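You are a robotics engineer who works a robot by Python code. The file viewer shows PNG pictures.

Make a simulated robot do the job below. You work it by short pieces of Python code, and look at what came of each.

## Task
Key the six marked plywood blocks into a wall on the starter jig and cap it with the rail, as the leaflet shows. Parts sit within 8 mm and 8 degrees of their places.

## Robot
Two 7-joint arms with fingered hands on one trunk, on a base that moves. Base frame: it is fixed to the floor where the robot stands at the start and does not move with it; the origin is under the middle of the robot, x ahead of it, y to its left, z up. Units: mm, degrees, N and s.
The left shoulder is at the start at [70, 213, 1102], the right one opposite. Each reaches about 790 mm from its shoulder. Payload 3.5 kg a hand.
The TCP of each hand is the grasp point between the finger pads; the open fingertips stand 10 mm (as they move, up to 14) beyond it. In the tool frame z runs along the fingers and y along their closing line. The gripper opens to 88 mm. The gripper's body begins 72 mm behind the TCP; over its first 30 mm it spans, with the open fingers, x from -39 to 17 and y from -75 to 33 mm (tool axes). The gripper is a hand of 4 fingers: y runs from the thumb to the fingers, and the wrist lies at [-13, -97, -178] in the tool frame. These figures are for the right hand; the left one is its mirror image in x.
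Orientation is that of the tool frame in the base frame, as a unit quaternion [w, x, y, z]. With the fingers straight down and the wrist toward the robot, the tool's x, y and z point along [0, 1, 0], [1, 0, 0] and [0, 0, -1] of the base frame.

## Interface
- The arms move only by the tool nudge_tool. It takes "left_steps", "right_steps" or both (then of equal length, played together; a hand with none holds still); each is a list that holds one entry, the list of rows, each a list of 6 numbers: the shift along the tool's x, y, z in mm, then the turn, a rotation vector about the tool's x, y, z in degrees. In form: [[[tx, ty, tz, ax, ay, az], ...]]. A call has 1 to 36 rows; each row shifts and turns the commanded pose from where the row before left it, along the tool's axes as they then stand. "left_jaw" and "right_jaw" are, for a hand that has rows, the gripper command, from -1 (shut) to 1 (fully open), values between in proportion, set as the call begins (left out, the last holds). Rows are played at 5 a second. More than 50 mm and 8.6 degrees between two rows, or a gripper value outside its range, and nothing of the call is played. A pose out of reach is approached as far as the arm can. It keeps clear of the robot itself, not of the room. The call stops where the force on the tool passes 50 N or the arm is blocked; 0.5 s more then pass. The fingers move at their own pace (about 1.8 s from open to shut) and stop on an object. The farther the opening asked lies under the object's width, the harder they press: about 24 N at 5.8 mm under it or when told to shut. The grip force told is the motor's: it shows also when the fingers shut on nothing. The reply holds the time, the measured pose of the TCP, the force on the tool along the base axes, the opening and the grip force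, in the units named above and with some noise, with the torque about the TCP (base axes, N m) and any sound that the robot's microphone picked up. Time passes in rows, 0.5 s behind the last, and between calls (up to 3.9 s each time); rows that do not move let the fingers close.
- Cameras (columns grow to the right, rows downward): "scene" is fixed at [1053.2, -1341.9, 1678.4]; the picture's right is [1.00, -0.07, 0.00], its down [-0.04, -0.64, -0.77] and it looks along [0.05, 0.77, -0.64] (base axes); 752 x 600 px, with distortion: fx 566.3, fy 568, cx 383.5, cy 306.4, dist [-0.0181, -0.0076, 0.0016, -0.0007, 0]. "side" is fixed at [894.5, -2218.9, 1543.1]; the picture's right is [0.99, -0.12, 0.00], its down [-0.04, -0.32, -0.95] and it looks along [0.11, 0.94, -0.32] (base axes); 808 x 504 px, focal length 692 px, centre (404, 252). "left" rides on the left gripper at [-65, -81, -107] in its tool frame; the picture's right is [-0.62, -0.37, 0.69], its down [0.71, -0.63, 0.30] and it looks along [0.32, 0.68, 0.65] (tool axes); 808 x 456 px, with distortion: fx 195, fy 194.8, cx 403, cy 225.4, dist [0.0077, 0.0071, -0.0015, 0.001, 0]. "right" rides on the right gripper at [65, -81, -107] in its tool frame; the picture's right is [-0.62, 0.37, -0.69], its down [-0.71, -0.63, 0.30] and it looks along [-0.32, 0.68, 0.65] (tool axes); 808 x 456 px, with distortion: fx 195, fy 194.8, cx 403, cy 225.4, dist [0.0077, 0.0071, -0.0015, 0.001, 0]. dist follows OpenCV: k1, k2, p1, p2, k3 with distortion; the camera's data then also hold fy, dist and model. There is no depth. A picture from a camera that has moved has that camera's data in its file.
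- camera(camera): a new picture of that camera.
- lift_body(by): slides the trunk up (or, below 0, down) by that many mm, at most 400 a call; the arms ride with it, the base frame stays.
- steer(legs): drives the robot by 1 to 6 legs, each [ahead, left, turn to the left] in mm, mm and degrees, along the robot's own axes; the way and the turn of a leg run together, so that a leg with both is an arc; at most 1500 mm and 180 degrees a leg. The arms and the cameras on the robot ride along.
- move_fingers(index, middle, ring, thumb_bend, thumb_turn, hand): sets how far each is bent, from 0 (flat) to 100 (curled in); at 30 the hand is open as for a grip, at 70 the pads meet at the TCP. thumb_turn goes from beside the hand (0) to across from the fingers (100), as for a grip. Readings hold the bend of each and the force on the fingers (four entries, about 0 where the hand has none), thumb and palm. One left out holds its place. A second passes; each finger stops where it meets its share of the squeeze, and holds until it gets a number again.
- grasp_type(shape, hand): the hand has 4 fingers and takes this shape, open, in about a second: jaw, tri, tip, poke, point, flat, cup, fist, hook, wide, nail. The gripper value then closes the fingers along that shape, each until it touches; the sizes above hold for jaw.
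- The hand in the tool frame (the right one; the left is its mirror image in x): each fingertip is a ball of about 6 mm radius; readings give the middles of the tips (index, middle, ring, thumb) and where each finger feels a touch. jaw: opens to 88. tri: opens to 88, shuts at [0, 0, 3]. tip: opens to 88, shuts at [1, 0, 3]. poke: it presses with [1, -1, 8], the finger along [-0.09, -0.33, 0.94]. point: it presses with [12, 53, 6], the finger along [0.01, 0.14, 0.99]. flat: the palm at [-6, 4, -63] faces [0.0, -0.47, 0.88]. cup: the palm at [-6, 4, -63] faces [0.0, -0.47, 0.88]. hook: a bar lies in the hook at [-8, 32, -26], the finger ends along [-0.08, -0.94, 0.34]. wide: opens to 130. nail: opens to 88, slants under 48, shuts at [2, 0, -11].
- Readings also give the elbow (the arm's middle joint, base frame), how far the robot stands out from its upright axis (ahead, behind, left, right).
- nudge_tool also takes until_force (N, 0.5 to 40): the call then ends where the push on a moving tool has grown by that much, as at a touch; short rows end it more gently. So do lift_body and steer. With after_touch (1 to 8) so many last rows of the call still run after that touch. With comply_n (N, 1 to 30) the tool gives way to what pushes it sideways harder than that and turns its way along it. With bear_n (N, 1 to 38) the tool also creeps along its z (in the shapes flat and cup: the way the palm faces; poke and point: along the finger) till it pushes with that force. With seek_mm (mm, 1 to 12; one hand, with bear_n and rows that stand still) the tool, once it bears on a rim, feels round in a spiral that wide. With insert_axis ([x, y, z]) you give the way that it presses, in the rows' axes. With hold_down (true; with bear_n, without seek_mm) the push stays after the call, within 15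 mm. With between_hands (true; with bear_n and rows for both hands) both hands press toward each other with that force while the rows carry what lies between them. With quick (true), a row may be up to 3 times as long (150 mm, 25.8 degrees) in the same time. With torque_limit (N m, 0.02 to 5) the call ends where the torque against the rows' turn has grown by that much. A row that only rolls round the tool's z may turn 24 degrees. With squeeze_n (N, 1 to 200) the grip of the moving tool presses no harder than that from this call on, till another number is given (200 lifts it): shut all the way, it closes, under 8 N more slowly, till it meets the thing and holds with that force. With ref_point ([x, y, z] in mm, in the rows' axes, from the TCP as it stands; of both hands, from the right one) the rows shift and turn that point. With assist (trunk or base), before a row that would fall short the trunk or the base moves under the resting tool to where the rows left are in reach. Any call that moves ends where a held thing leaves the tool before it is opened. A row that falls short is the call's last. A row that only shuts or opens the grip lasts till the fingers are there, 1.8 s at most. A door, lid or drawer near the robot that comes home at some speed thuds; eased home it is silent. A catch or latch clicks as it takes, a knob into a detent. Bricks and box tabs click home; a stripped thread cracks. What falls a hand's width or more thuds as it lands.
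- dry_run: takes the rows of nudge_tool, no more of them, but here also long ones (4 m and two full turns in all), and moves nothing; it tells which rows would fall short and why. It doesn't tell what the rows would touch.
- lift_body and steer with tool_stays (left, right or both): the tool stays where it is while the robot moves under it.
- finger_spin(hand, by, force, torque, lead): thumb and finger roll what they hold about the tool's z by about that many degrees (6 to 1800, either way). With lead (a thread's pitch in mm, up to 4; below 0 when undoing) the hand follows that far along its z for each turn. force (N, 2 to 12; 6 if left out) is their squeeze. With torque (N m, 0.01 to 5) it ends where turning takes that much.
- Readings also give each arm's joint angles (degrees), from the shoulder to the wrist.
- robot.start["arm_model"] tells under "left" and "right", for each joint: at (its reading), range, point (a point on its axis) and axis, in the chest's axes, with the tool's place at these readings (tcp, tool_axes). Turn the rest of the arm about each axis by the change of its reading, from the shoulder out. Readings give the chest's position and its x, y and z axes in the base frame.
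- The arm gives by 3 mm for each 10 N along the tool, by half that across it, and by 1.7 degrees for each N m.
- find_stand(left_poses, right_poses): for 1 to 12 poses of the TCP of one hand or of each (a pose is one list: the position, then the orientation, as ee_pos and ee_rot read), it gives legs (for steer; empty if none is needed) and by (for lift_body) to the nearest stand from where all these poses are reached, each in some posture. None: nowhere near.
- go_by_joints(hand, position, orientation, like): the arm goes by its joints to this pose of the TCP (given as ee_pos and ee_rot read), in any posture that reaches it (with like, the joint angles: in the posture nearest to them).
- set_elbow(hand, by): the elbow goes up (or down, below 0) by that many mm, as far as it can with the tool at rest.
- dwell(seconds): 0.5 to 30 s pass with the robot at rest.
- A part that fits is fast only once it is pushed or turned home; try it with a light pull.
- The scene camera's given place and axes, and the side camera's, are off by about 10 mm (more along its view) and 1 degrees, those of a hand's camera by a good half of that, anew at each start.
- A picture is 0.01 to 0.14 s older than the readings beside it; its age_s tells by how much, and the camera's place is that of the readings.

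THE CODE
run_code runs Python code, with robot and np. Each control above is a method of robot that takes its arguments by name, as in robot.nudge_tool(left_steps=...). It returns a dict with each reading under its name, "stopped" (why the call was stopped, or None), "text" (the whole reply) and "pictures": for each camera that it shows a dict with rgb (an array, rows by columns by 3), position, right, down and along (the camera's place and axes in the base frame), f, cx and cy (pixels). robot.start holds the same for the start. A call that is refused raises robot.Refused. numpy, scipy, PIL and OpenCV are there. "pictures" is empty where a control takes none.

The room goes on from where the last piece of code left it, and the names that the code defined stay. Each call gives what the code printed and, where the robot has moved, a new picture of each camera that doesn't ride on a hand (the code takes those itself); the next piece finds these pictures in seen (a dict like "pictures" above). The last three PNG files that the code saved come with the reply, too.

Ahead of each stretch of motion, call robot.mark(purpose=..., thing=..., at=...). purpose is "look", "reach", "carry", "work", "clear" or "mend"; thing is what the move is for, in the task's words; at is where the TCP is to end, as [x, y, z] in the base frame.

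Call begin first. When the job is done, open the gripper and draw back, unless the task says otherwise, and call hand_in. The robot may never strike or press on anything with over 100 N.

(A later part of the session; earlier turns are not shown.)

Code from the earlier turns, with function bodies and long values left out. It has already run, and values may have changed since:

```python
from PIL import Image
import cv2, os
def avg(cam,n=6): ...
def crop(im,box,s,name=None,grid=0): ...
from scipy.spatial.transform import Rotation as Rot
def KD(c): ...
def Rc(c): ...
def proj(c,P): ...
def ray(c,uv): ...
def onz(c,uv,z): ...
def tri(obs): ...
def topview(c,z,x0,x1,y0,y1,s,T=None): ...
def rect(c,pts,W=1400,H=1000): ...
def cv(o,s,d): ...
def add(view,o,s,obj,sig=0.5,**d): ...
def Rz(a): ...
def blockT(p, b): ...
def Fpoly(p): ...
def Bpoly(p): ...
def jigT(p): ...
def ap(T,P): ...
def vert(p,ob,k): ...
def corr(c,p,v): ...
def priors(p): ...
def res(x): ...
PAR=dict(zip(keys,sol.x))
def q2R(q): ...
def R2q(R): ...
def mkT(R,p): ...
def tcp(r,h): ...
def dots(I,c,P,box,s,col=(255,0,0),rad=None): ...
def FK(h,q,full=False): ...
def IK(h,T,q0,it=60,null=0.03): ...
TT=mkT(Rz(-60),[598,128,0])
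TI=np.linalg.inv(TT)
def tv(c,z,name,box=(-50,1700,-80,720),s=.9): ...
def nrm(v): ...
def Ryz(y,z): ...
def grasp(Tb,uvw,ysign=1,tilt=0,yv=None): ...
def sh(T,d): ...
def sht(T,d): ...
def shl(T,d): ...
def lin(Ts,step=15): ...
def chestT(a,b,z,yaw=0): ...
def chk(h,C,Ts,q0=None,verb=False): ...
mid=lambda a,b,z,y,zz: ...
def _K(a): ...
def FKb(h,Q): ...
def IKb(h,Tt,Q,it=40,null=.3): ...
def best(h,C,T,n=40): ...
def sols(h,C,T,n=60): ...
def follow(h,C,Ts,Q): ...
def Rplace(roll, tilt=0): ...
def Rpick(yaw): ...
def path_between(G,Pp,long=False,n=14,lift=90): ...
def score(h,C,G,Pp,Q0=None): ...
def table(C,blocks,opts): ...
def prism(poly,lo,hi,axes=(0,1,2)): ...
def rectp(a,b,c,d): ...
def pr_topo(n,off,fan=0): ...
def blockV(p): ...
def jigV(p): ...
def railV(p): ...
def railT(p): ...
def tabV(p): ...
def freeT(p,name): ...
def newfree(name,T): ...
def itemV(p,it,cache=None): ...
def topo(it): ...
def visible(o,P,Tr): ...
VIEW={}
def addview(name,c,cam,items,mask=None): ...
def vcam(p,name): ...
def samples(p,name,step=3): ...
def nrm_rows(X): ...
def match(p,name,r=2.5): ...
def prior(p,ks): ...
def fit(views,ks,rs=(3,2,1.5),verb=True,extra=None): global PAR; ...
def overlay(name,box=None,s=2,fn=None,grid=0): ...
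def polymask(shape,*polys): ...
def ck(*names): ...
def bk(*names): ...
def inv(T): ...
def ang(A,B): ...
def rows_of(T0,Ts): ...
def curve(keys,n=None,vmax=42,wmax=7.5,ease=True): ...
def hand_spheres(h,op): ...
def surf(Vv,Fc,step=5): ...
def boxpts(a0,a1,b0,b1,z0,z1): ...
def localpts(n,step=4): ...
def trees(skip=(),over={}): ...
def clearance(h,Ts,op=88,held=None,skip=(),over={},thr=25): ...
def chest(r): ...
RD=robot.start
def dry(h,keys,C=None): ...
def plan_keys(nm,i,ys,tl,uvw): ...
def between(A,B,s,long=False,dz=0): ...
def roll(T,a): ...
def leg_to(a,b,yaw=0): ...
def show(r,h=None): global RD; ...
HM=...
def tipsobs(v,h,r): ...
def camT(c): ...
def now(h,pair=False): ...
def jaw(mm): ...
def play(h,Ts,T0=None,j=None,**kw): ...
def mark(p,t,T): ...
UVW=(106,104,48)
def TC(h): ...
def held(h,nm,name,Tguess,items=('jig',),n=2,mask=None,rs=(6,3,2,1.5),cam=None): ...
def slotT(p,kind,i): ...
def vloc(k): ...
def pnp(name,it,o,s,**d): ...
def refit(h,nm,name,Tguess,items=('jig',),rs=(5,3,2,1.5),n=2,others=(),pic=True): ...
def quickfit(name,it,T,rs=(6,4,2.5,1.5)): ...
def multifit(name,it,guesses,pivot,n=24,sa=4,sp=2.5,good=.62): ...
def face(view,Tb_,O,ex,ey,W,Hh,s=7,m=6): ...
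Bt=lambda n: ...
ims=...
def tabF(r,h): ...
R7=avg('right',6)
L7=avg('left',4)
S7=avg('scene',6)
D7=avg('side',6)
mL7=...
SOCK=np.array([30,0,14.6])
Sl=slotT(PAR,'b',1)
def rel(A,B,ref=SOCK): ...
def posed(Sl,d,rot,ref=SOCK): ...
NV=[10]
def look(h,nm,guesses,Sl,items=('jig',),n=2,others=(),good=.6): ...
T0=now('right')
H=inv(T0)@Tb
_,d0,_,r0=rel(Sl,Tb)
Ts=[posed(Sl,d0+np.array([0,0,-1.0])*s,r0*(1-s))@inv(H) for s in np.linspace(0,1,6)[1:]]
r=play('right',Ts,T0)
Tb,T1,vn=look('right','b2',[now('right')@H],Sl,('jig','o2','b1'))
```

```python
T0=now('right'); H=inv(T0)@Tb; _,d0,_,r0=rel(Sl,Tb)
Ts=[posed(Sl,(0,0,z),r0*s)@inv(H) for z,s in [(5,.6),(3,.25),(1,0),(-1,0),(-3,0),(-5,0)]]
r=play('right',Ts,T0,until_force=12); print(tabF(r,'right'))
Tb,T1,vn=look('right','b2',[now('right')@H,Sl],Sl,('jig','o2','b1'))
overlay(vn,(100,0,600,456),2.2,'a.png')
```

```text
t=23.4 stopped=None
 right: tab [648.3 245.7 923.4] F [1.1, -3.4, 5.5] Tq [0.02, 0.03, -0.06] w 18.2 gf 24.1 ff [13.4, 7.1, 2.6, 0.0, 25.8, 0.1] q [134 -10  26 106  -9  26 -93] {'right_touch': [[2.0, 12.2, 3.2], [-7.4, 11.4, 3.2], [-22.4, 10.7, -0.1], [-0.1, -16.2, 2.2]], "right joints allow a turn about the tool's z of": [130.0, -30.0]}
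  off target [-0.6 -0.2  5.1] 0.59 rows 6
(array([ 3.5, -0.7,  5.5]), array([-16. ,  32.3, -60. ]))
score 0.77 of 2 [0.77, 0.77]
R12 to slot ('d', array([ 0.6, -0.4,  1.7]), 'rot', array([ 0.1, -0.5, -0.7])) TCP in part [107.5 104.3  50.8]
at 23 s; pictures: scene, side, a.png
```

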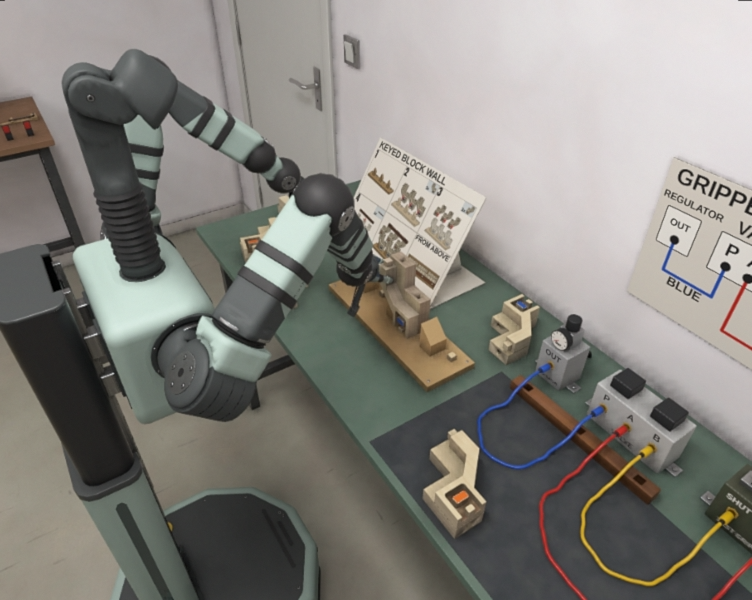

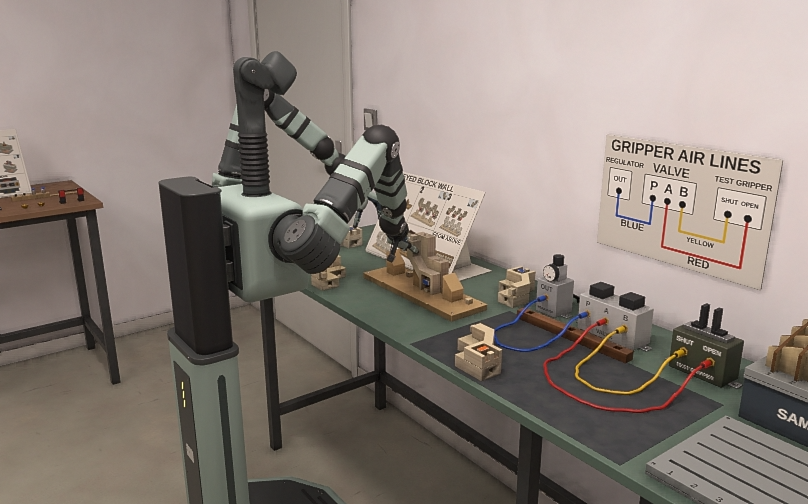

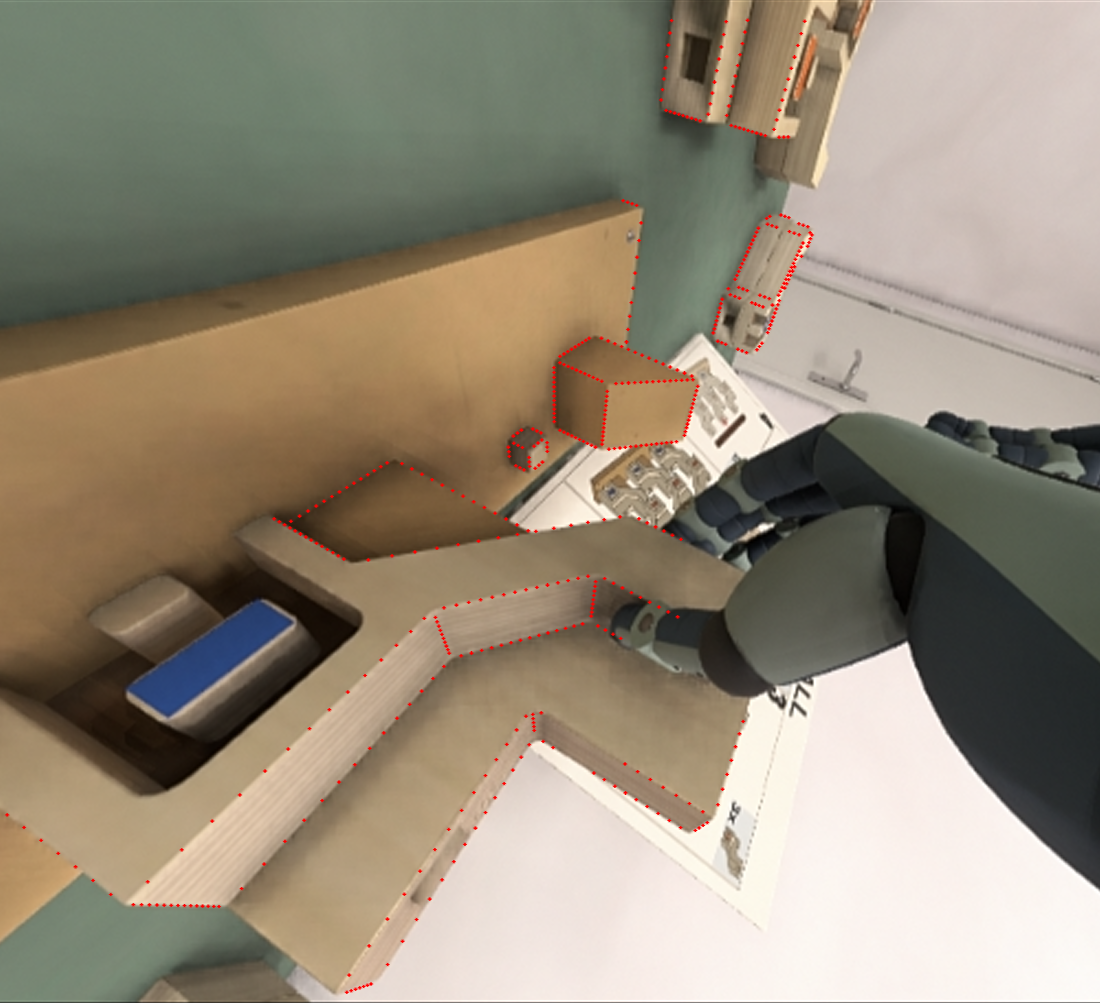

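```python
def nudge(h,ds,j=None,**kw):
    """rows given as shifts (and turns) in table axes, each from the row before"""
    R=now(h)[:3,:3]; M=R.T@TT[:3,:3]; rows=[[float(x) for x in np.r_[M@np.array(d[:3],float),M@np.array(d[3:] if len(d)>3 else (0,0,0),float)]] for d in ds]
    a={h+'_steps':[rows]}
    if j is not None: a[h+'_jaw']=j
    r=show(robot.nudge_tool(**a,**kw),h); print('  F,T table',tabF(r,h)); return r
r=nudge('right',[(2,.4,-1.5),(2,.4,-1.5),(1.5,.3,-1.5),(0,0,0),(0,0,0)])
Tb,T1,vn=look('right','b2',[Tb,Sl],Sl,('jig','o2','b1'))
```

```text
t=24.6 stopped=None
 right: tab [651.1 245.1 923.5] F [-2.5, 1.3, 10.9] Tq [0.08, 0.0, -0.02] w 18.2 gf 24.0 ff [15.8, 8.8, 3.2, 0.0, 24.3, 0.0] q [134  -9  26 106 -10  26 -93] {'left_mean force': [0.05, 0.02, 0.14], 'right_mean force': [-2.95, 1.14, 9.94], 'right_touch': [[2.2, 12.1, 2.7], [-7.2, 12.3, 3.3], [-22.0, 11.4, -0.2], [-1.3, -16.4, 2.4]], "right joints allow a turn about the tool's z of": [130.0, -30.0]}
  F,T table (array([-2.5, -2. ,  9.9]), array([ 40. ,  69.3, -20. ]))
score 0.78 of 2 [0.78, 0.78]
R13 to slot ('d', array([0.3, 0.4, 1.2]), 'rot', array([ 0.4, -0.4, -0.3])) TCP in part [107.5 103.3  50.8]
at 25 s; pictures: scene, side
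```

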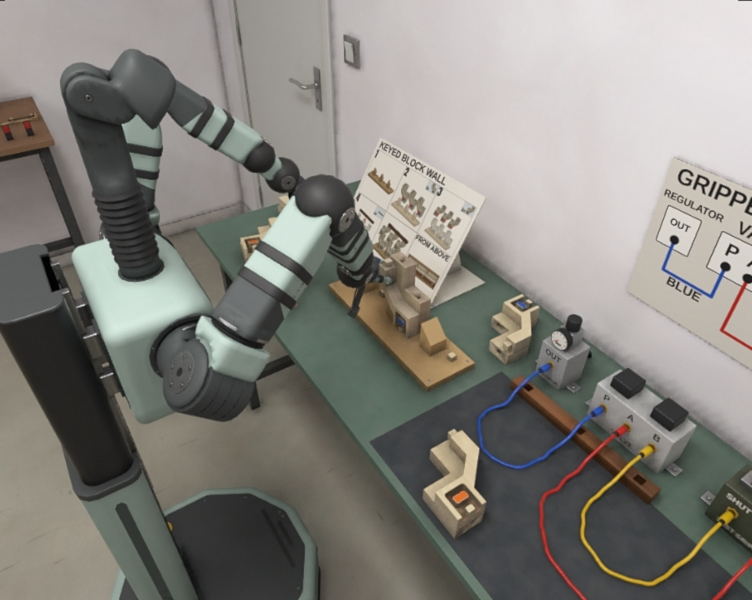

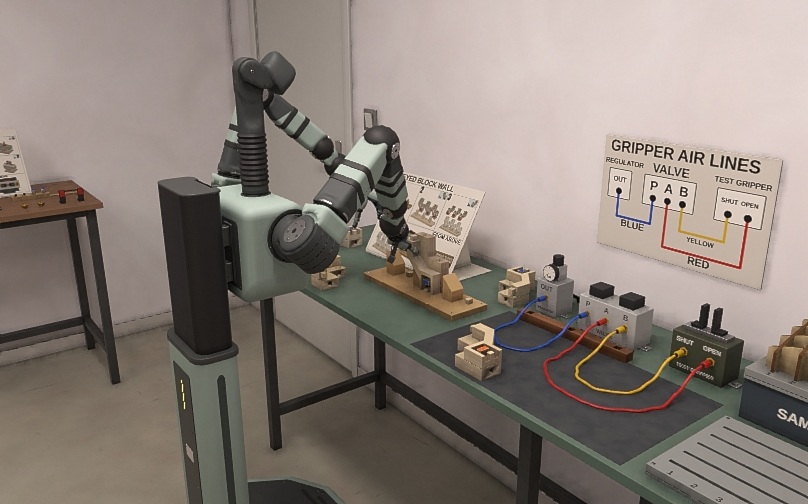

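```python
mark('work','blue-marked block, light pull to check the fit',now('right'))
r=nudge('right',[(-1,-.7,5),(-1,-.7,5),(0,0,4),(0,0,3),(0,0,0),(0,0,0),(0,0,0)])
Tb,T1,vn=look('right','b2',[Tb,now('right')@H],Sl,('jig','o2','b1'))
```

```text
t=26.7 stopped=None
 right: tab [650.3 244.7 932.9] F [1.3, 0.2, -3.9] Tq [0.11, 0.05, 0.04] w 16.9 gf 24.2 ff [14.1, 7.1, 1.8, 0.0, 23.5, 0.0] q [136  -9  26 107  -9  24 -92] {'left_mean force': [-0.08, 0.03, -0.27], 'right_mean force': [0.95, -0.11, -3.82], 'right_touch': [[4.8, 11.4, 4.2], [-7.4, 10.9, 3.7], [-23.3, 11.3, -0.6], [1.1, -15.5, 1.9]], "right joints allow a turn about the tool's z of": [120.0, -30.0]}
  F,T table (array([ 0.6,  0.8, -3.8]), array([ 11.7, 120.3,  40. ]))
score 0.77 of 2 [0.77, 0.49]
R14 to slot ('d', array([-0.5, -0.1,  7.2]), 'rot', array([-0.1,  0.7,  0.1])) TCP in part [107.8 106.4  50.7]
at 27 s; pictures: scene, side
```

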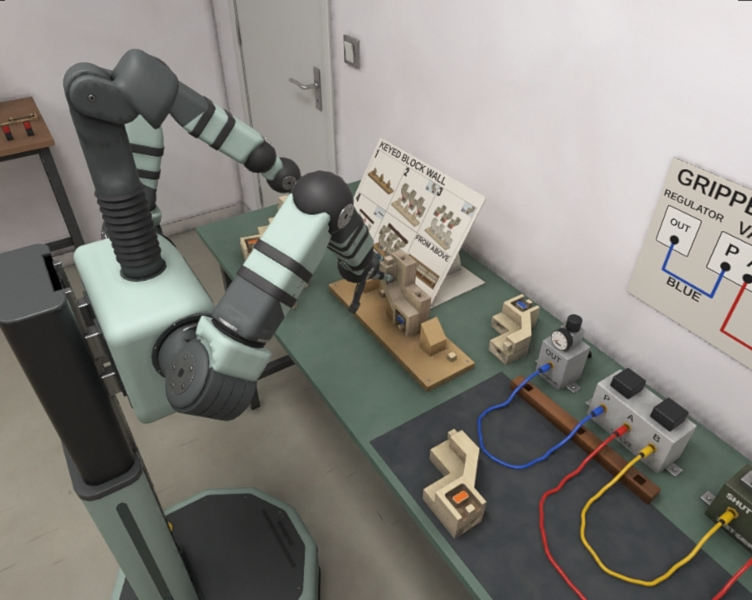

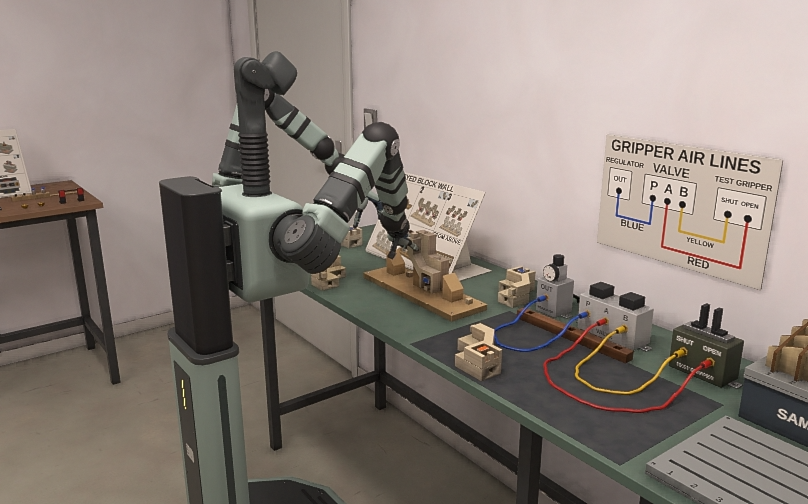

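```python
mark('work','blue-marked block pressed home on the middle pin',Sl@inv(H))
r=nudge('right',[(0,0,-4),(0,0,-4),(1,.5,-5),(1.5,.7,-5),(1.5,.7,-4),(1.5,.5,-4),(1,.3,-3),(0,0,0),(0,0,0),(0,0,0)]); print([l for l in r['text'].split('\n') if 'sound' in l or 'hear' in l])
Tb,T1,vn=look('right','b2',[Sl],Sl,('jig','o2','b1'),n=4)
overlay(vn,(100,150,400,400),4,'a.png')
```

```text
t=28.8 stopped=None
 right: tab [650.6 244.7 915.9] F [-7.6, 4.4, 17.5] Tq [0.13, -0.04, 0.04] w 17.5 gf 24.1 ff [16.9, 8.5, 5.0, 0.1, 22.8, 0.0] q [132  -9  25 106 -11  27 -95] {'left_mean force': [0.03, 0.1, -0.27], 'right_mean force': [-8.18, 4.05, 18.05], 'right_touch': [[4.9, 13.3, 3.8], [-9.6, 12.1, 3.1], [-23.2, 10.6, 0.1], [-4.7, -14.9, 2.4]], "right joints allow a turn about the tool's z of": [130.0, -30.0]}
  F,T table (array([-7.6, -5.1, 18.1]), array([99.6, 92.6, 40. ]))
[]
score 0.8 of 1 [0.8]
R15 to slot ('d', array([ 0.8, -0.7,  1.7]), 'rot', array([ 0.5, -0.5, -0.4])) TCP in part [107.8  96.4  52.1]
at 29 s; pictures: scene, side, a.png
```

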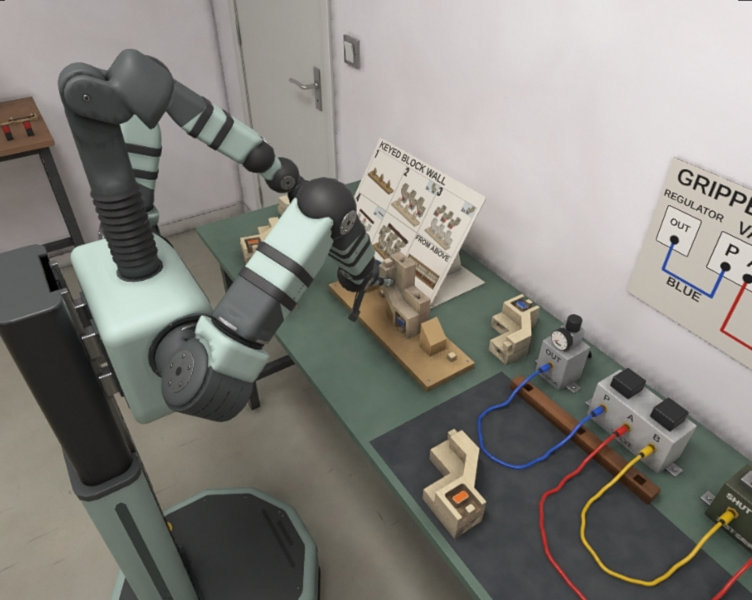

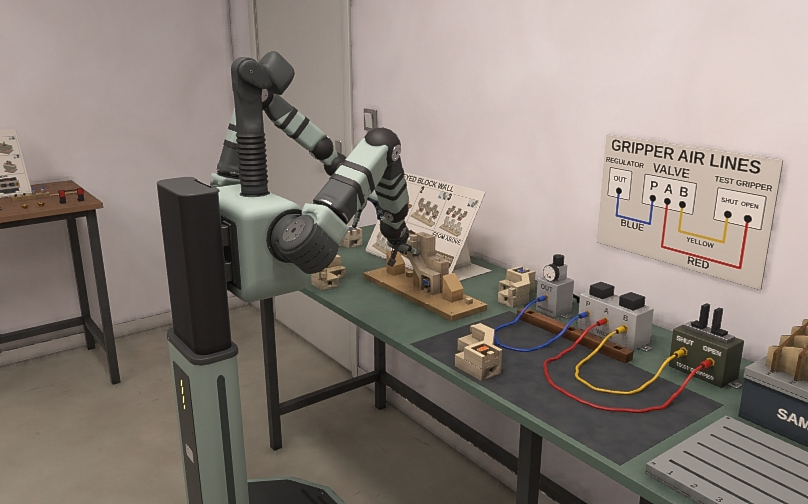

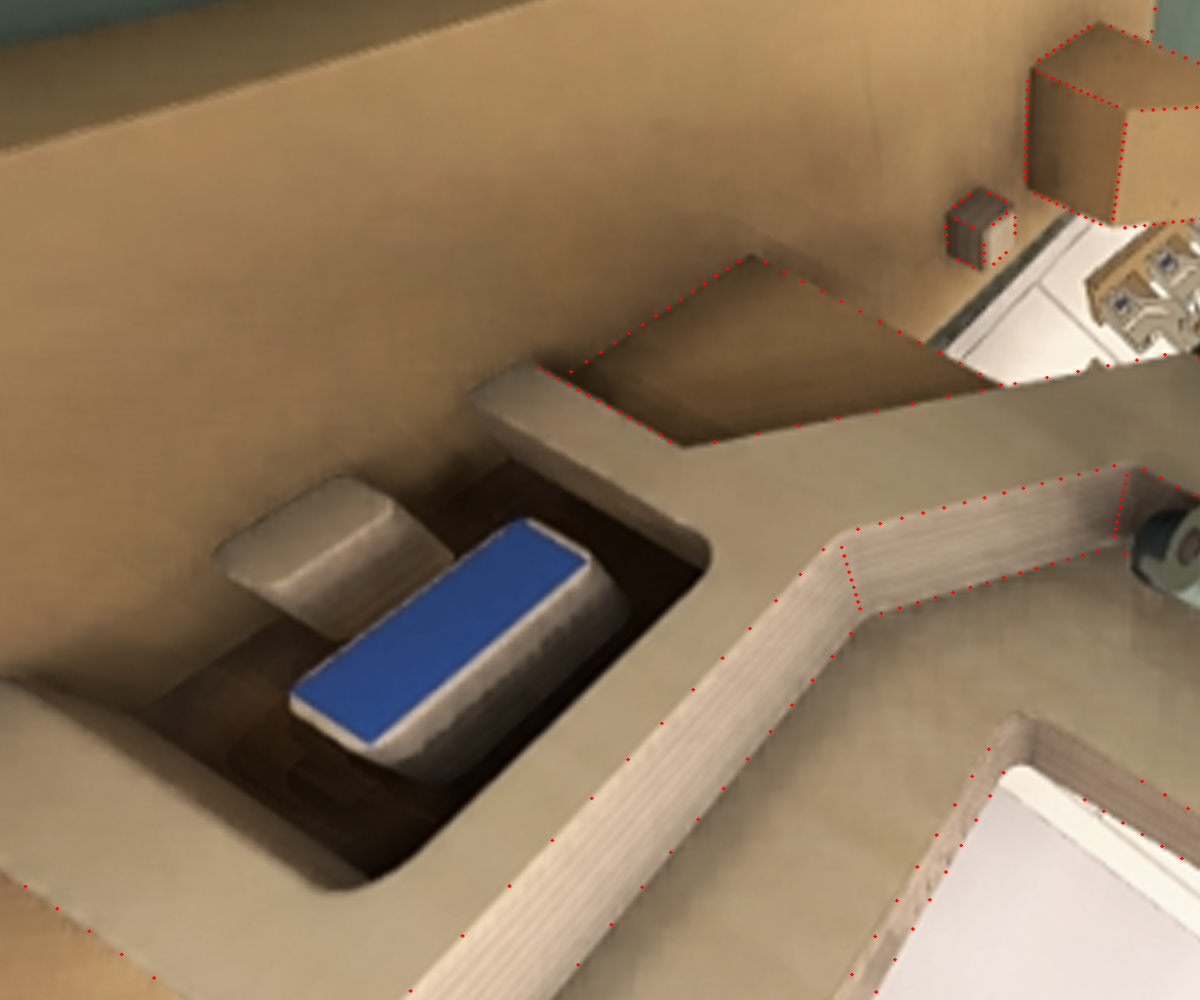

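```python
H=inv(T1)@Tb
mark('work','blue-marked block, light pull to check the fit',now('right'))
r=nudge('right',[(-2,-1.2,5),(-2,-1.2,5),(-1,-.5,5),(0,0,4),(0,0,3),(0,0,0),(0,0,0),(0,0,0)])
Tb,T1,vn=look('right','b2',[Tb,now('right')@H],Sl,('jig','o2','b1'))
```

```text
t=30.8 stopped=None
 right: tab [653.3 245.4 927.4] F [1.9, -0.9, -4.1] Tq [0.09, 0.1, 0.02] w 16.6 gf 24.2 ff [13.2, 7.1, 2.5, 0.0, 23.9, 0.0] q [135  -9  26 107 -10  25 -93] {'left_mean force': [0.05, 0.19, 0.19], 'right_mean force': [1.84, -0.87, -4.47], 'right_touch': [[6.3, 11.1, 3.9], [-7.8, 10.6, 3.2], [-23.4, 8.8, -0.7], [-1.4, -16.1, 2.1]], "right joints allow a turn about the tool's z of": [130.0, -30.0]}
  F,T table (array([ 1.7,  1.2, -4.5]), array([-41.6, 127.9,  20. ]))
score 0.75 of 7 [0.75, 0.28, 0.27, 0.25, 0.19]
R16 to slot ('d', array([-0.6, -0.2,  6.2]), 'rot', array([ 0.2,  2. , -0.3])) TCP in part [108.1 100.7  50.1]
at 31 s; pictures: scene, side
```

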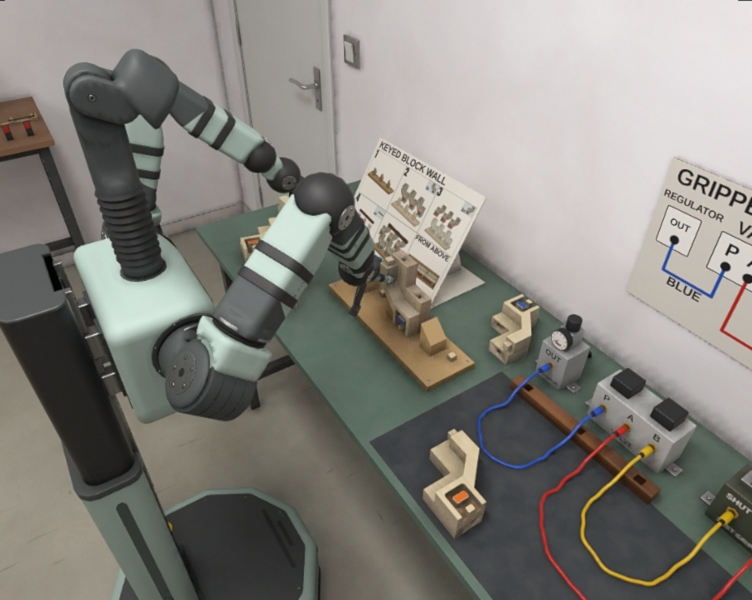

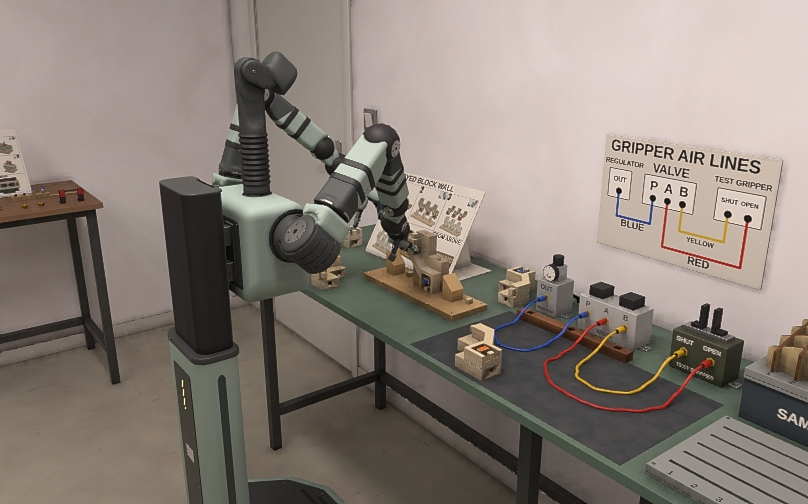

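```python
mark('carry','blue-marked block set down on the middle pin',Sl@inv(H))
r=nudge('right',[(-1.5,-.5,-4),(-1.5,-.5,-4),(-.5,0,-3),(0,0,-1)])
mark('clear','blue-marked block on the middle pin',shl(now('right'),(0,0,-55)))
r=nudge('right',[(0,0,0)],j=jaw(60))
Tb,T1,vn=look('right','b2',[Sl],Sl,('jig','o2','b1'))
WORLD={b:blockT(PAR,b) for b in ['b1','b3','o1','o2','o3']}; WORLD['rail']=railT(PAR); WORLD['b2']=Tb.copy()
G=grasp(WORLD['b3'],UVW,1,45); pre=shl(G,(0,0,-50)); T0=now('right'); out=shl(T0,(0,0,-50))
def tabT(a,b,z,R): return TT@mkT(R,[a,b,z])
print(ap(TI,out[:3,3]),ap(TI,pre[:3,3]),ap(TI,G[:3,3]))
m1=roll(pre,-90); m1[:3,3]=ap(TT,[830,240,985])
m0=between(out,m1,.35); m0[:3,3]=ap(TT,[700,195,985])
keys=[T0,shl(T0,(0,0,-30)),m0,m1,pre]; Ts=curve(keys,wmax=8); print(len(Ts)); clearance('right',Ts+curve([pre,G]),op=60); print(dry('right',Ts+[G])['text'][:200])
```

```text
t=31.7 stopped=None
 right: tab [650.1 243.8 917. ] F [0.8, -0.7, 2.8] Tq [0.05, 0.06, -0.01] w 16.6 gf 23.8 ff [13.1, 7.2, 3.0, 0.0, 25.1, 0.0] q [134 -10  26 106 -10  26 -93] {'right_touch': [[6.0, 11.9, 3.1], [-8.1, 12.1, 3.4], [-23.5, 10.0, -0.2], [-4.4, -15.8, 1.5]], "right joints allow a turn about the tool's z of": [130.0, -30.0]}
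  F,T table (array([1. , 0.3, 2.8]), array([-27. ,  73.3, -10. ]))
t=34.8 stopped=None
 right: tab [650.2 243.9 917.4] F [-0.1, 0.3, -0.1] Tq [-0.02, 0.01, 0.0] w 57.3 gf 0.1 ff [0.0, 0.0, 0.1, 0.0, 0.0, 0.0] q [134 -10  26 106  -9  26 -92] {'left_mean force': [-0.03, -0.23, 0.09], 'right_mean force': [0.26, -0.24, 0.06], "right joints allow a turn about the tool's z of": [130.0, -20.0]}
  F,T table (array([0.3, 0.1, 0.1]), array([-18.7, -12.3,   0. ]))
score 0.76 of 1 [0.76]
R17 to slot ('d', array([ 0.6, -0.2,  1.4]), 'rot', array([ 0.5, -0.3,  0. ])) TCP in part [108.   99.7  50.9]
[648.2 204.5 949.8] [917.8 393.4 885.6] [918.  428.8 850.2]
26
   ('hand', 'b2') 0:14(s0) 1:21(s9)
   ('hand', 'b3') 25:23(s9) 26:16(s9) 27:16(s14) 28:11(s0)
   ('hand', 'regul') 26:24(s4) 27:20(s5) 28:19(s5)
every row is in reach
right fingertips at the last pose, as now bent (base frame): [[1451.0, -480.0, 847.0], [1442.0, -485.0, 837.0], [1431.0, -491.0, 830.0], [1411.0, -419.0, 845.0]]
at 35 s; pictures: scene, side
```

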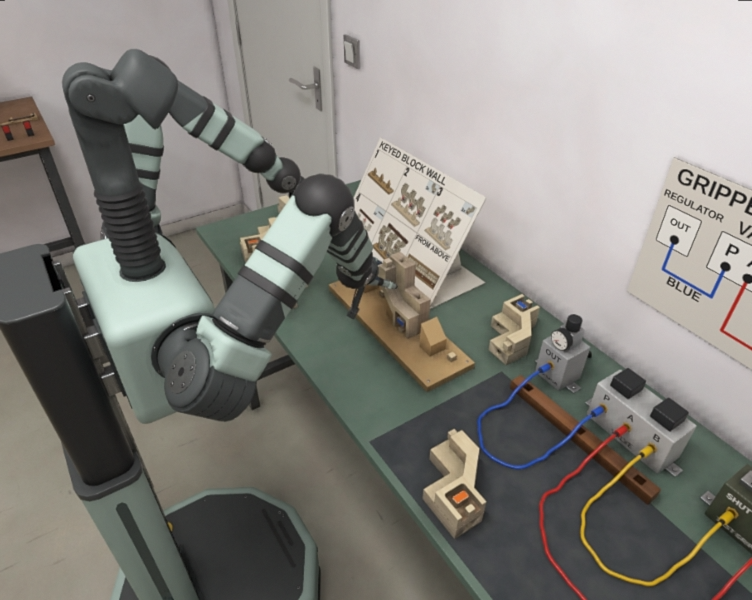

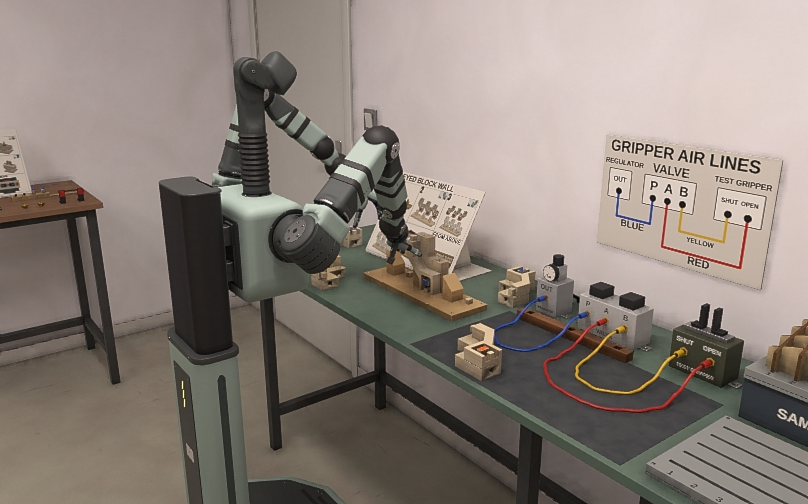

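```python
mark('reach','blue-marked block behind the jig',G)
r=play('right',Ts,T0); print(ap(TI,r['right_elbow']))
NV[0]+=1; vn='R%d'%NV[0]; addview(vn,avg('right',3),'R0',['b3','rail'],HM['right'])
old=[PAR[k] for k in bk('b3')]; fit([vn],bk('b3')+ck(vn+':'),rs=(3,2,1.5)); print(old)
overlay(vn,None,1.8,'a.png')
newfree('b2@set',Tb); addview('S18',avg('scene',4),'S0',['b2@set','jig']); addview('L18',avg('left',3),'L0',['b2@set','jig'],HM['left']); overlay('L18',(380,0,808,330),3,'b.png')
```

```text
t=40.5 stopped=None
 right: tab [917.2 393.6 880.9] F [0.2, 0.6, 1.0] Tq [-0.01, -0.01, 0.01] w 57.6 gf 0.1 ff [0.0, 0.0, 0.0, 0.0, 0.0, 0.0] q [ 61  18 126  68  21  93 -22] {"right joints allow a turn about the tool's z of": [40.0, -320.0]}
  off target [-0.1  0.1 -5.1] 0.33 rows 26
[993.5  19.7 980.2]
n 251 rms 0.46 b3x=1466.4±0.8, b3y=-311.6±0.7, b3a=-150.2±0.1
[np.float64(1466.1642205066703), np.float64(-309.01253476117097), np.float64(-150.3088993722794)]
at 40 s; pictures: scene, side, a.png, b.png
```

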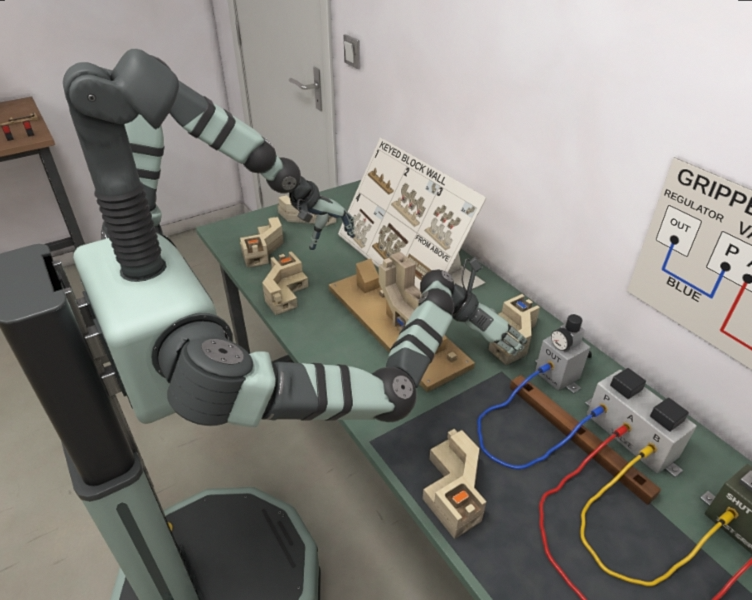

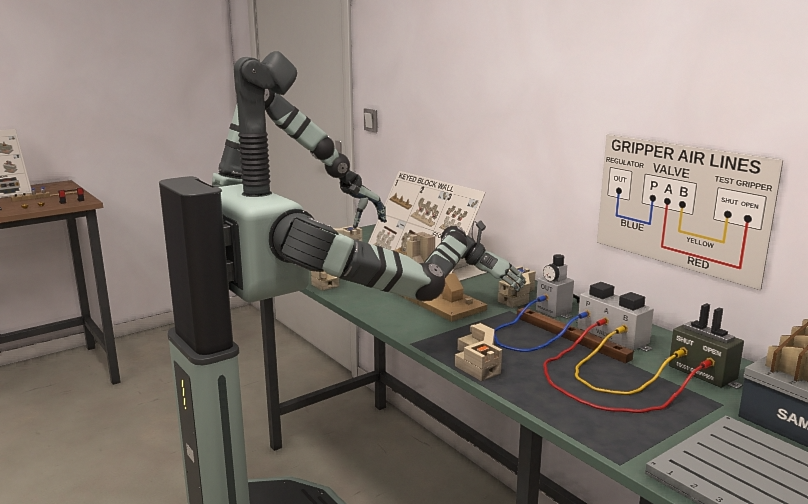

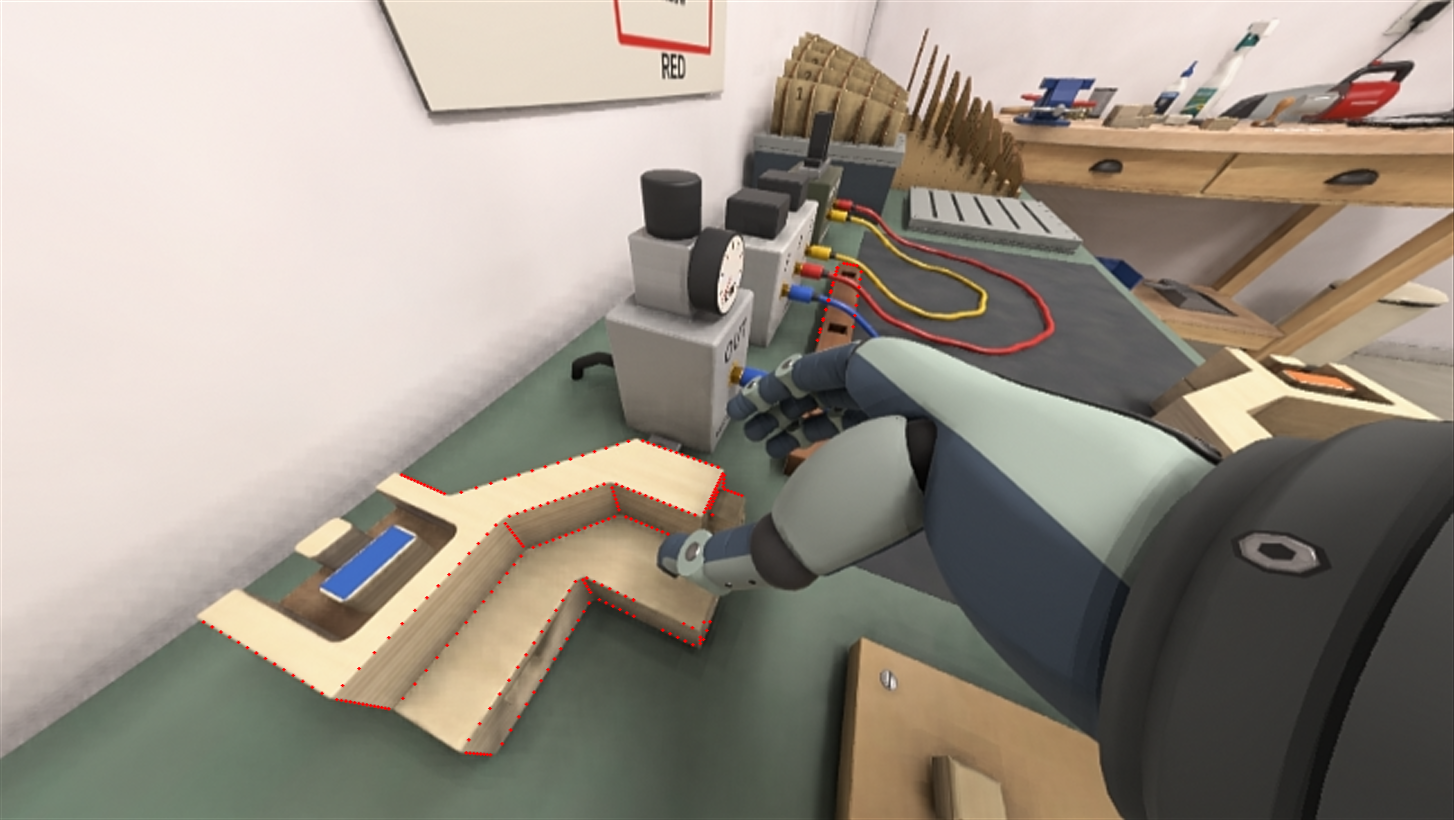

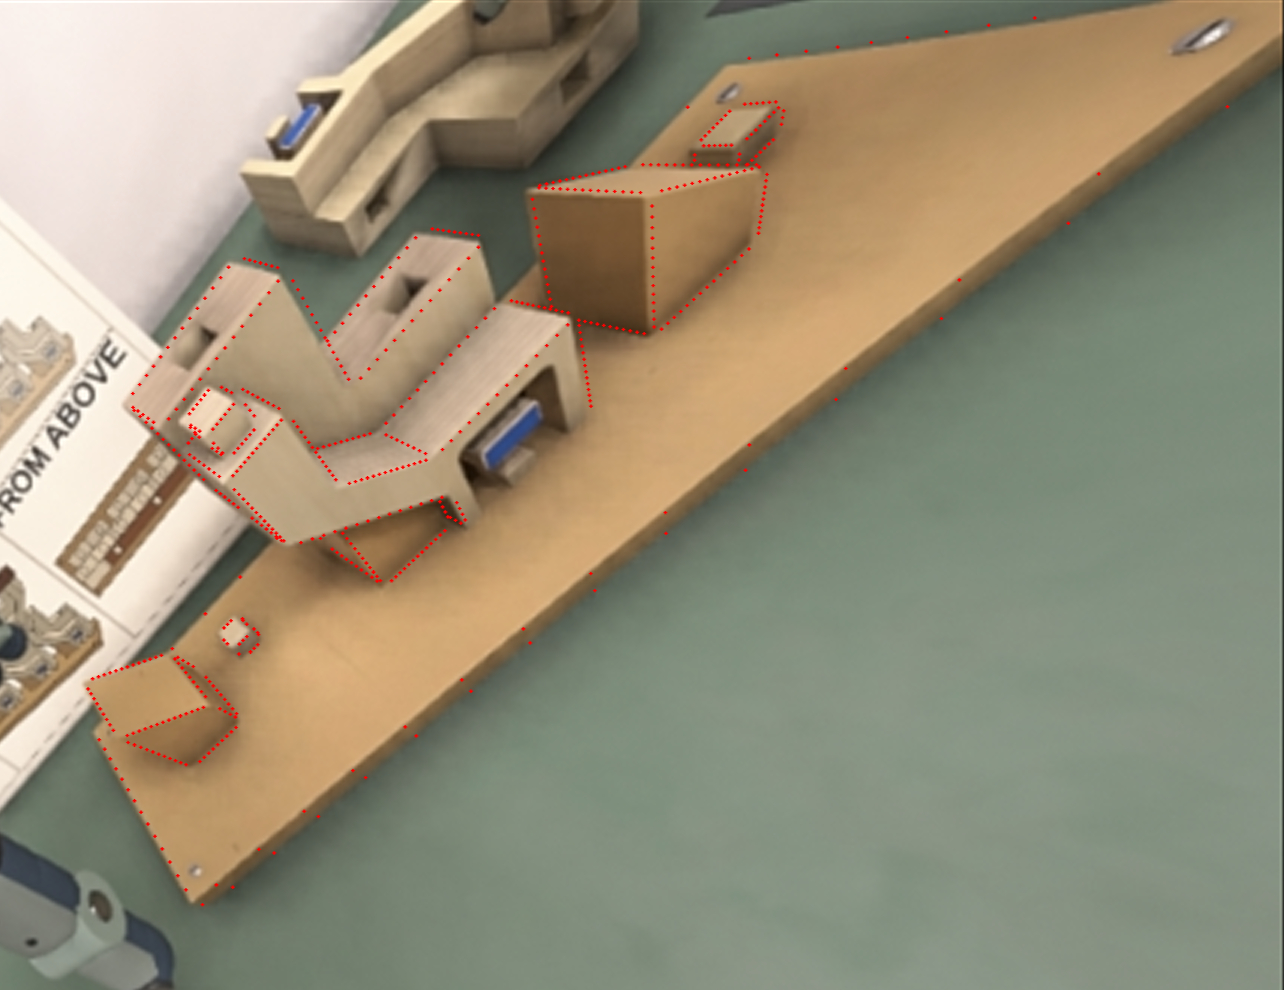

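```python
def arm_clear(h,Ts,skip=(),over={},thr=40,C=None,q0=None):
    C=chest(RD) if C is None else C; Q=np.array([RD[h+'_joint angles'] if q0 is None else q0],float); tr=trees(skip,over); res={}; mm=[]
    for i,T in enumerate(Ts):
        Q,e,m,pts=IKb(h,inv(C)@T,Q,10,null=.1); P=ap(C,pts[0]); mm.append(round(m[0]) if e[0]<4 else -round(e[0]))
        pp=np.vstack([np.linspace(P[2],P[3],4),np.linspace(P[3],P[4],6),P[5:7]])
        c={k:t.query(pp)[0]-48 for k,t in tr.items()}; c['table']=np.where(ap(TI,pp)[:,1]>-48,pp[:,2]-48-PAR['zt'],999)
        for k,d in c.items():
            if d.min()<thr: res.setdefault(k,[]).append(f'{i}:{d.min():.0f}')
    print('   margins',mm,Q[0].round())
    for k,v in res.items(): print('   arm',k,' '.join(v))
    return Q[0]
fit(['L18'],ck('b2@set.','L18:'),rs=(3,2,1.5),verb=False); print(rel(Sl,freeT(PAR,'b2@set')),[round(PAR[k],1) for k in ck('L18:')])
Rr=vn; WORLD['b3']=blockT(PAR,'b3'); G=grasp(WORLD['b3'],(106,104,49),1,45); T0=now('right'); Ts=curve([T0,G],n=4)
arm_clear('right',Ts); clearance('right',Ts,op=58)
r=play('right',Ts,T0)
Tb,T1,vn=look('right','b3',[WORLD['b3']],WORLD['b3'],())
```

```text
('d', array([-0.3, -0.8,  1.8]), 'rot', array([ 0.2, -0.3,  0.3])) [np.float64(0.5), np.float64(-0.2), np.float64(-0.8), np.float64(-0.0), np.float64(-0.1), np.float64(-0.0)]
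   margins [23, 26, 28, 29] [ 67.  12. 118.  49.  18.  80. -21.]
   arm jig 2:40 3:39
   arm b2 3:40
   ('hand', 'b3') 0:13(s9) 1:14(s14) 2:14(s14) 3:12(s0)
   ('hand', 'regul') 1:20(s5) 2:18(s5) 3:18(s5)
t=41.7 stopped=None
 right: tab [920.5 428.1 850.1] F [-0.7, 0.0, 0.7] Tq [0.03, 0.03, -0.01] w 57.6 gf 0.0 ff [0.1, 0.1, 0.0, 0.0, 0.0, 0.0] q [ 66  12 119  50  17  81 -22] {"right joints allow a turn about the tool's z of": [40.0, -200.0]}
  off target [1.  0.5 0.3] 0.22 rows 4
score 0.85 of 1 [0.85]
R19 to slot ('d', array([ 0.7, -0.7, -0.8]), 'rot', array([-0. ,  0. , -0.1])) TCP in part [106.5 102.6  50. ]
at 42 s; pictures: scene, side
```

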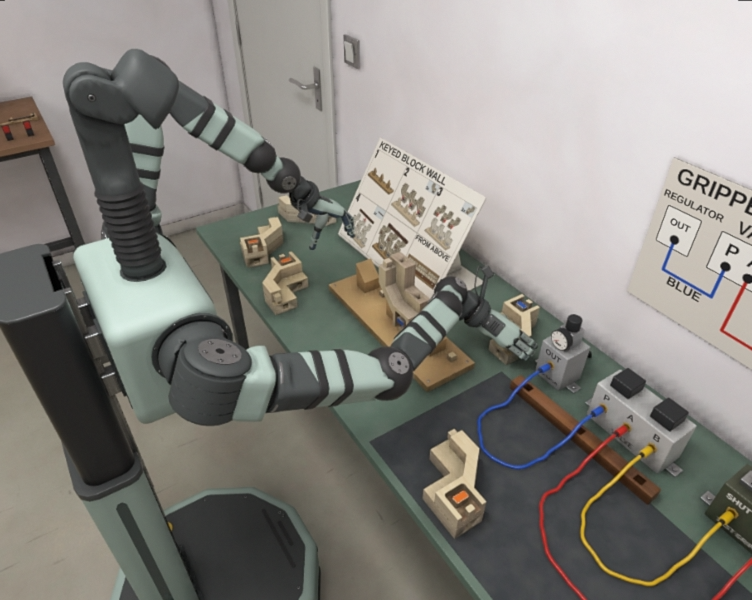

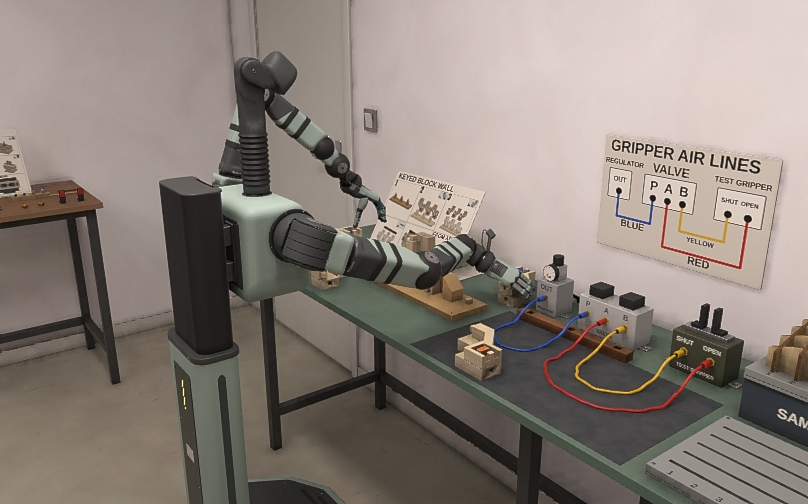

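```python
r=nudge('right',[(0,0,0)],j=-1)
Tb,T0,vn=look('right','b3',[Tb],WORLD['b3'],())
def Hof(view,it,h): return inv(camT(VIEW[view]['c'])@inv(TC(h)))@freeT(PAR,it)
fit(['R3'],ck('b2@R3.'),rs=(3,2,1.5),verb=False); fit(['R5'],ck('b2@R5.'),rs=(2,1.5),verb=False)
SAG=Hof('R5','b2@R5','right')@inv(Hof('R3','b2@R3','right')); print(SAG[:3,3],np.degrees(Rot.from_matrix(SAG[:3,:3]).as_rotvec()))
H0=inv(T0)@Tb; H=SAG@H0; Sl=slotT(PAR,'b',2); Pl=Sl@inv(H); hov=sht(Pl,(9,-4,42))
rv=Rot.from_matrix(hov[:3,:3]@T0[:3,:3].T).as_rotvec(); print(np.degrees(rv)@TT[:3,:3])
lng=(rv[2]<0)
def via(s,p): T=between(T0,hov,s,lng); T[:3,3]=ap(TT,p); return T
print(ap(TI,T0[:3,3]),ap(TI,hov[:3,3]))
keys=[T0,via(.01,(916,424,890)),via(.2,(905,380,975)),via(.5,(880,300,1045)),via(.8,(830,245,1030)),hov]
Ts=curve(keys,wmax=6.8); print(len(Ts)); clearance('right',Ts,op=27,held=('b3',H0),thr=35);  clearance('right',Ts[-8:],op=27,held=('b3',H),thr=35); arm_clear('right',Ts,skip=('b3',)); print(dry('right',Ts)['text'][:100])
```

```text
t=43.9 stopped=None
 right: tab [920.3 428.1 850.4] F [0.8, 0.5, 0.6] Tq [-0.06, -0.08, 0.06] w 20.4 gf 23.3 ff [12.3, 6.3, 3.7, 0.1, 23.0, 0.0] q [ 66  12 118  50  17  81 -22] {'left_mean force': [0.04, -0.08, -0.33], 'right_mean force': [0.06, -0.2, 0.06], 'right_touch': [[3.8, 11.7, 2.6], [-10.1, 12.2, 3.4], [-24.5, 12.0, -0.2], [-0.1, -16.0, 3.4]], "right joints allow a turn about the tool's z of": [40.0, -200.0]}
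  F,T table (array([ 0.2, -0. ,  0.1]), array([ 39.3, -92. ,  60. ]))
score 0.85 of 1 [0.85]
R20 to slot ('d', array([-0.,  2., -1.]), 'rot', array([-0.1,  0.2, -0.5])) TCP in part [106.8 102.3  50.4]
[ 2.2 -1.9  0.4] [-1.9  7.3  3.5]
[   3.3  131.8 -116.1]
[920.5 430.8 851.5] [792.9 243.1 965. ]
30
   ('hand', 'regul') 0:26(s6)
   ('held', 'table') 0:18
   ('held', 'jig') 14:34 15:34 26:35 27:28 28:23 29:21
   ('held', 'jig') 3:34 4:28 5:21 6:16 7:14
   margins [27, 24, 25, 24, 24, 25, 25, 26, 28, 30, 32, 35, 31, 28, 25, 22, 20, 18, 17, 16, 16, 16, 16, 18, 19, 21, 22, 24, 25, 26] [ 121.   43.   55.  118.   17.   15. -132.]
every row is in reach
right fingertips at the last pose, as now bent (base frame): [[1197.0, -423.0,
at 44 s; pictures: scene, side
```

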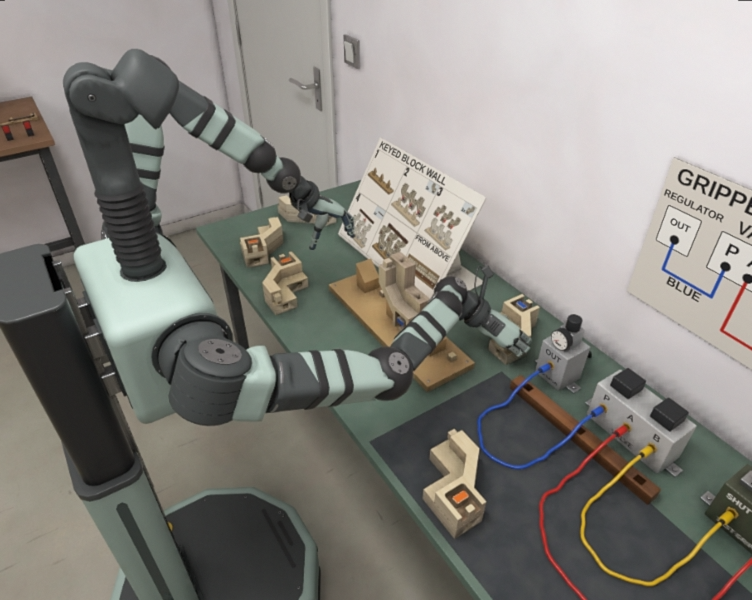

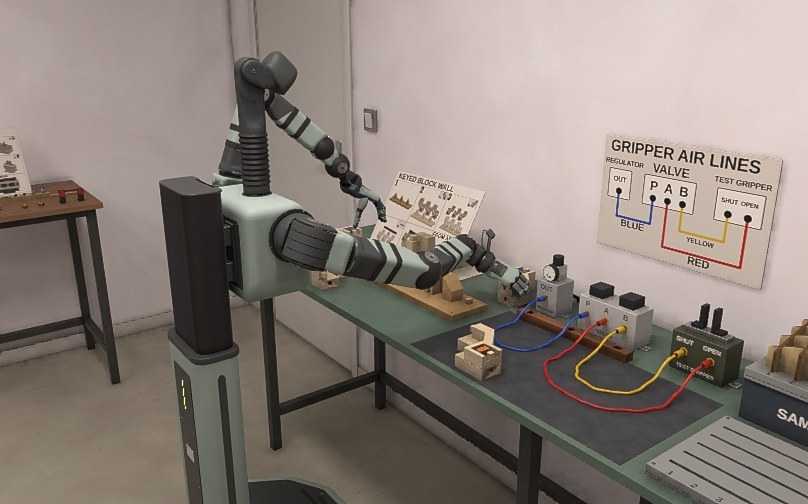

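```python
keys=[T0,via(.015,(917,426,880)),via(.2,(905,380,985)),via(.5,(880,300,1058)),via(.8,(832,245,1035)),hov]
Ts=curve(keys,wmax=6.8,vmax=30)
mark('carry','blue-marked block to the right pin of the jig',Pl)
r=play('right',Ts,T0); print(tabF(r,'right'))
WORLD['b2']=freeT(PAR,'b2@set')
Tn=now('right'); Tb,T1,vn=look('right','b3',[Tn@H,Tn@H0],Sl,('jig','b2@set'))
overlay(vn,(50,0,600,456),2.2,'a.png')
```

```text
t=50.8 stopped=None
 right: tab [791.  240.6 962.8] F [-0.8, 0.1, -3.9] Tq [0.09, 0.16, -0.02] w 18.1 gf 23.7 ff [15.2, 6.6, 2.3, 0.1, 24.2, 0.0] q [ 110   47   72  118   30   17 -135] {'right_touch': [[3.9, 12.3, 3.4], [-9.1, 11.2, 3.8], [-22.8, 9.9, -0.6], [0.4, -15.3, 2.6]], "right joints allow a turn about the tool's z of": [60.0, -90.0]}
  off target [-1.9 -2.6 -0.3] 0.4 rows 30
(array([-0.5, -0.6, -3.9]), array([-93.6, 157.9, -20. ]))
score 0.71 of 10 [0.71, 0.29, 0.28, 0.27, 0.19]
R21 to slot ('d', array([  5.9, -15.1,  40.6]), 'rot', array([-3. ,  0.6, -3.5])) TCP in part [106.9 102.8  51.1]
at 51 s; pictures: scene, side, a.png
```

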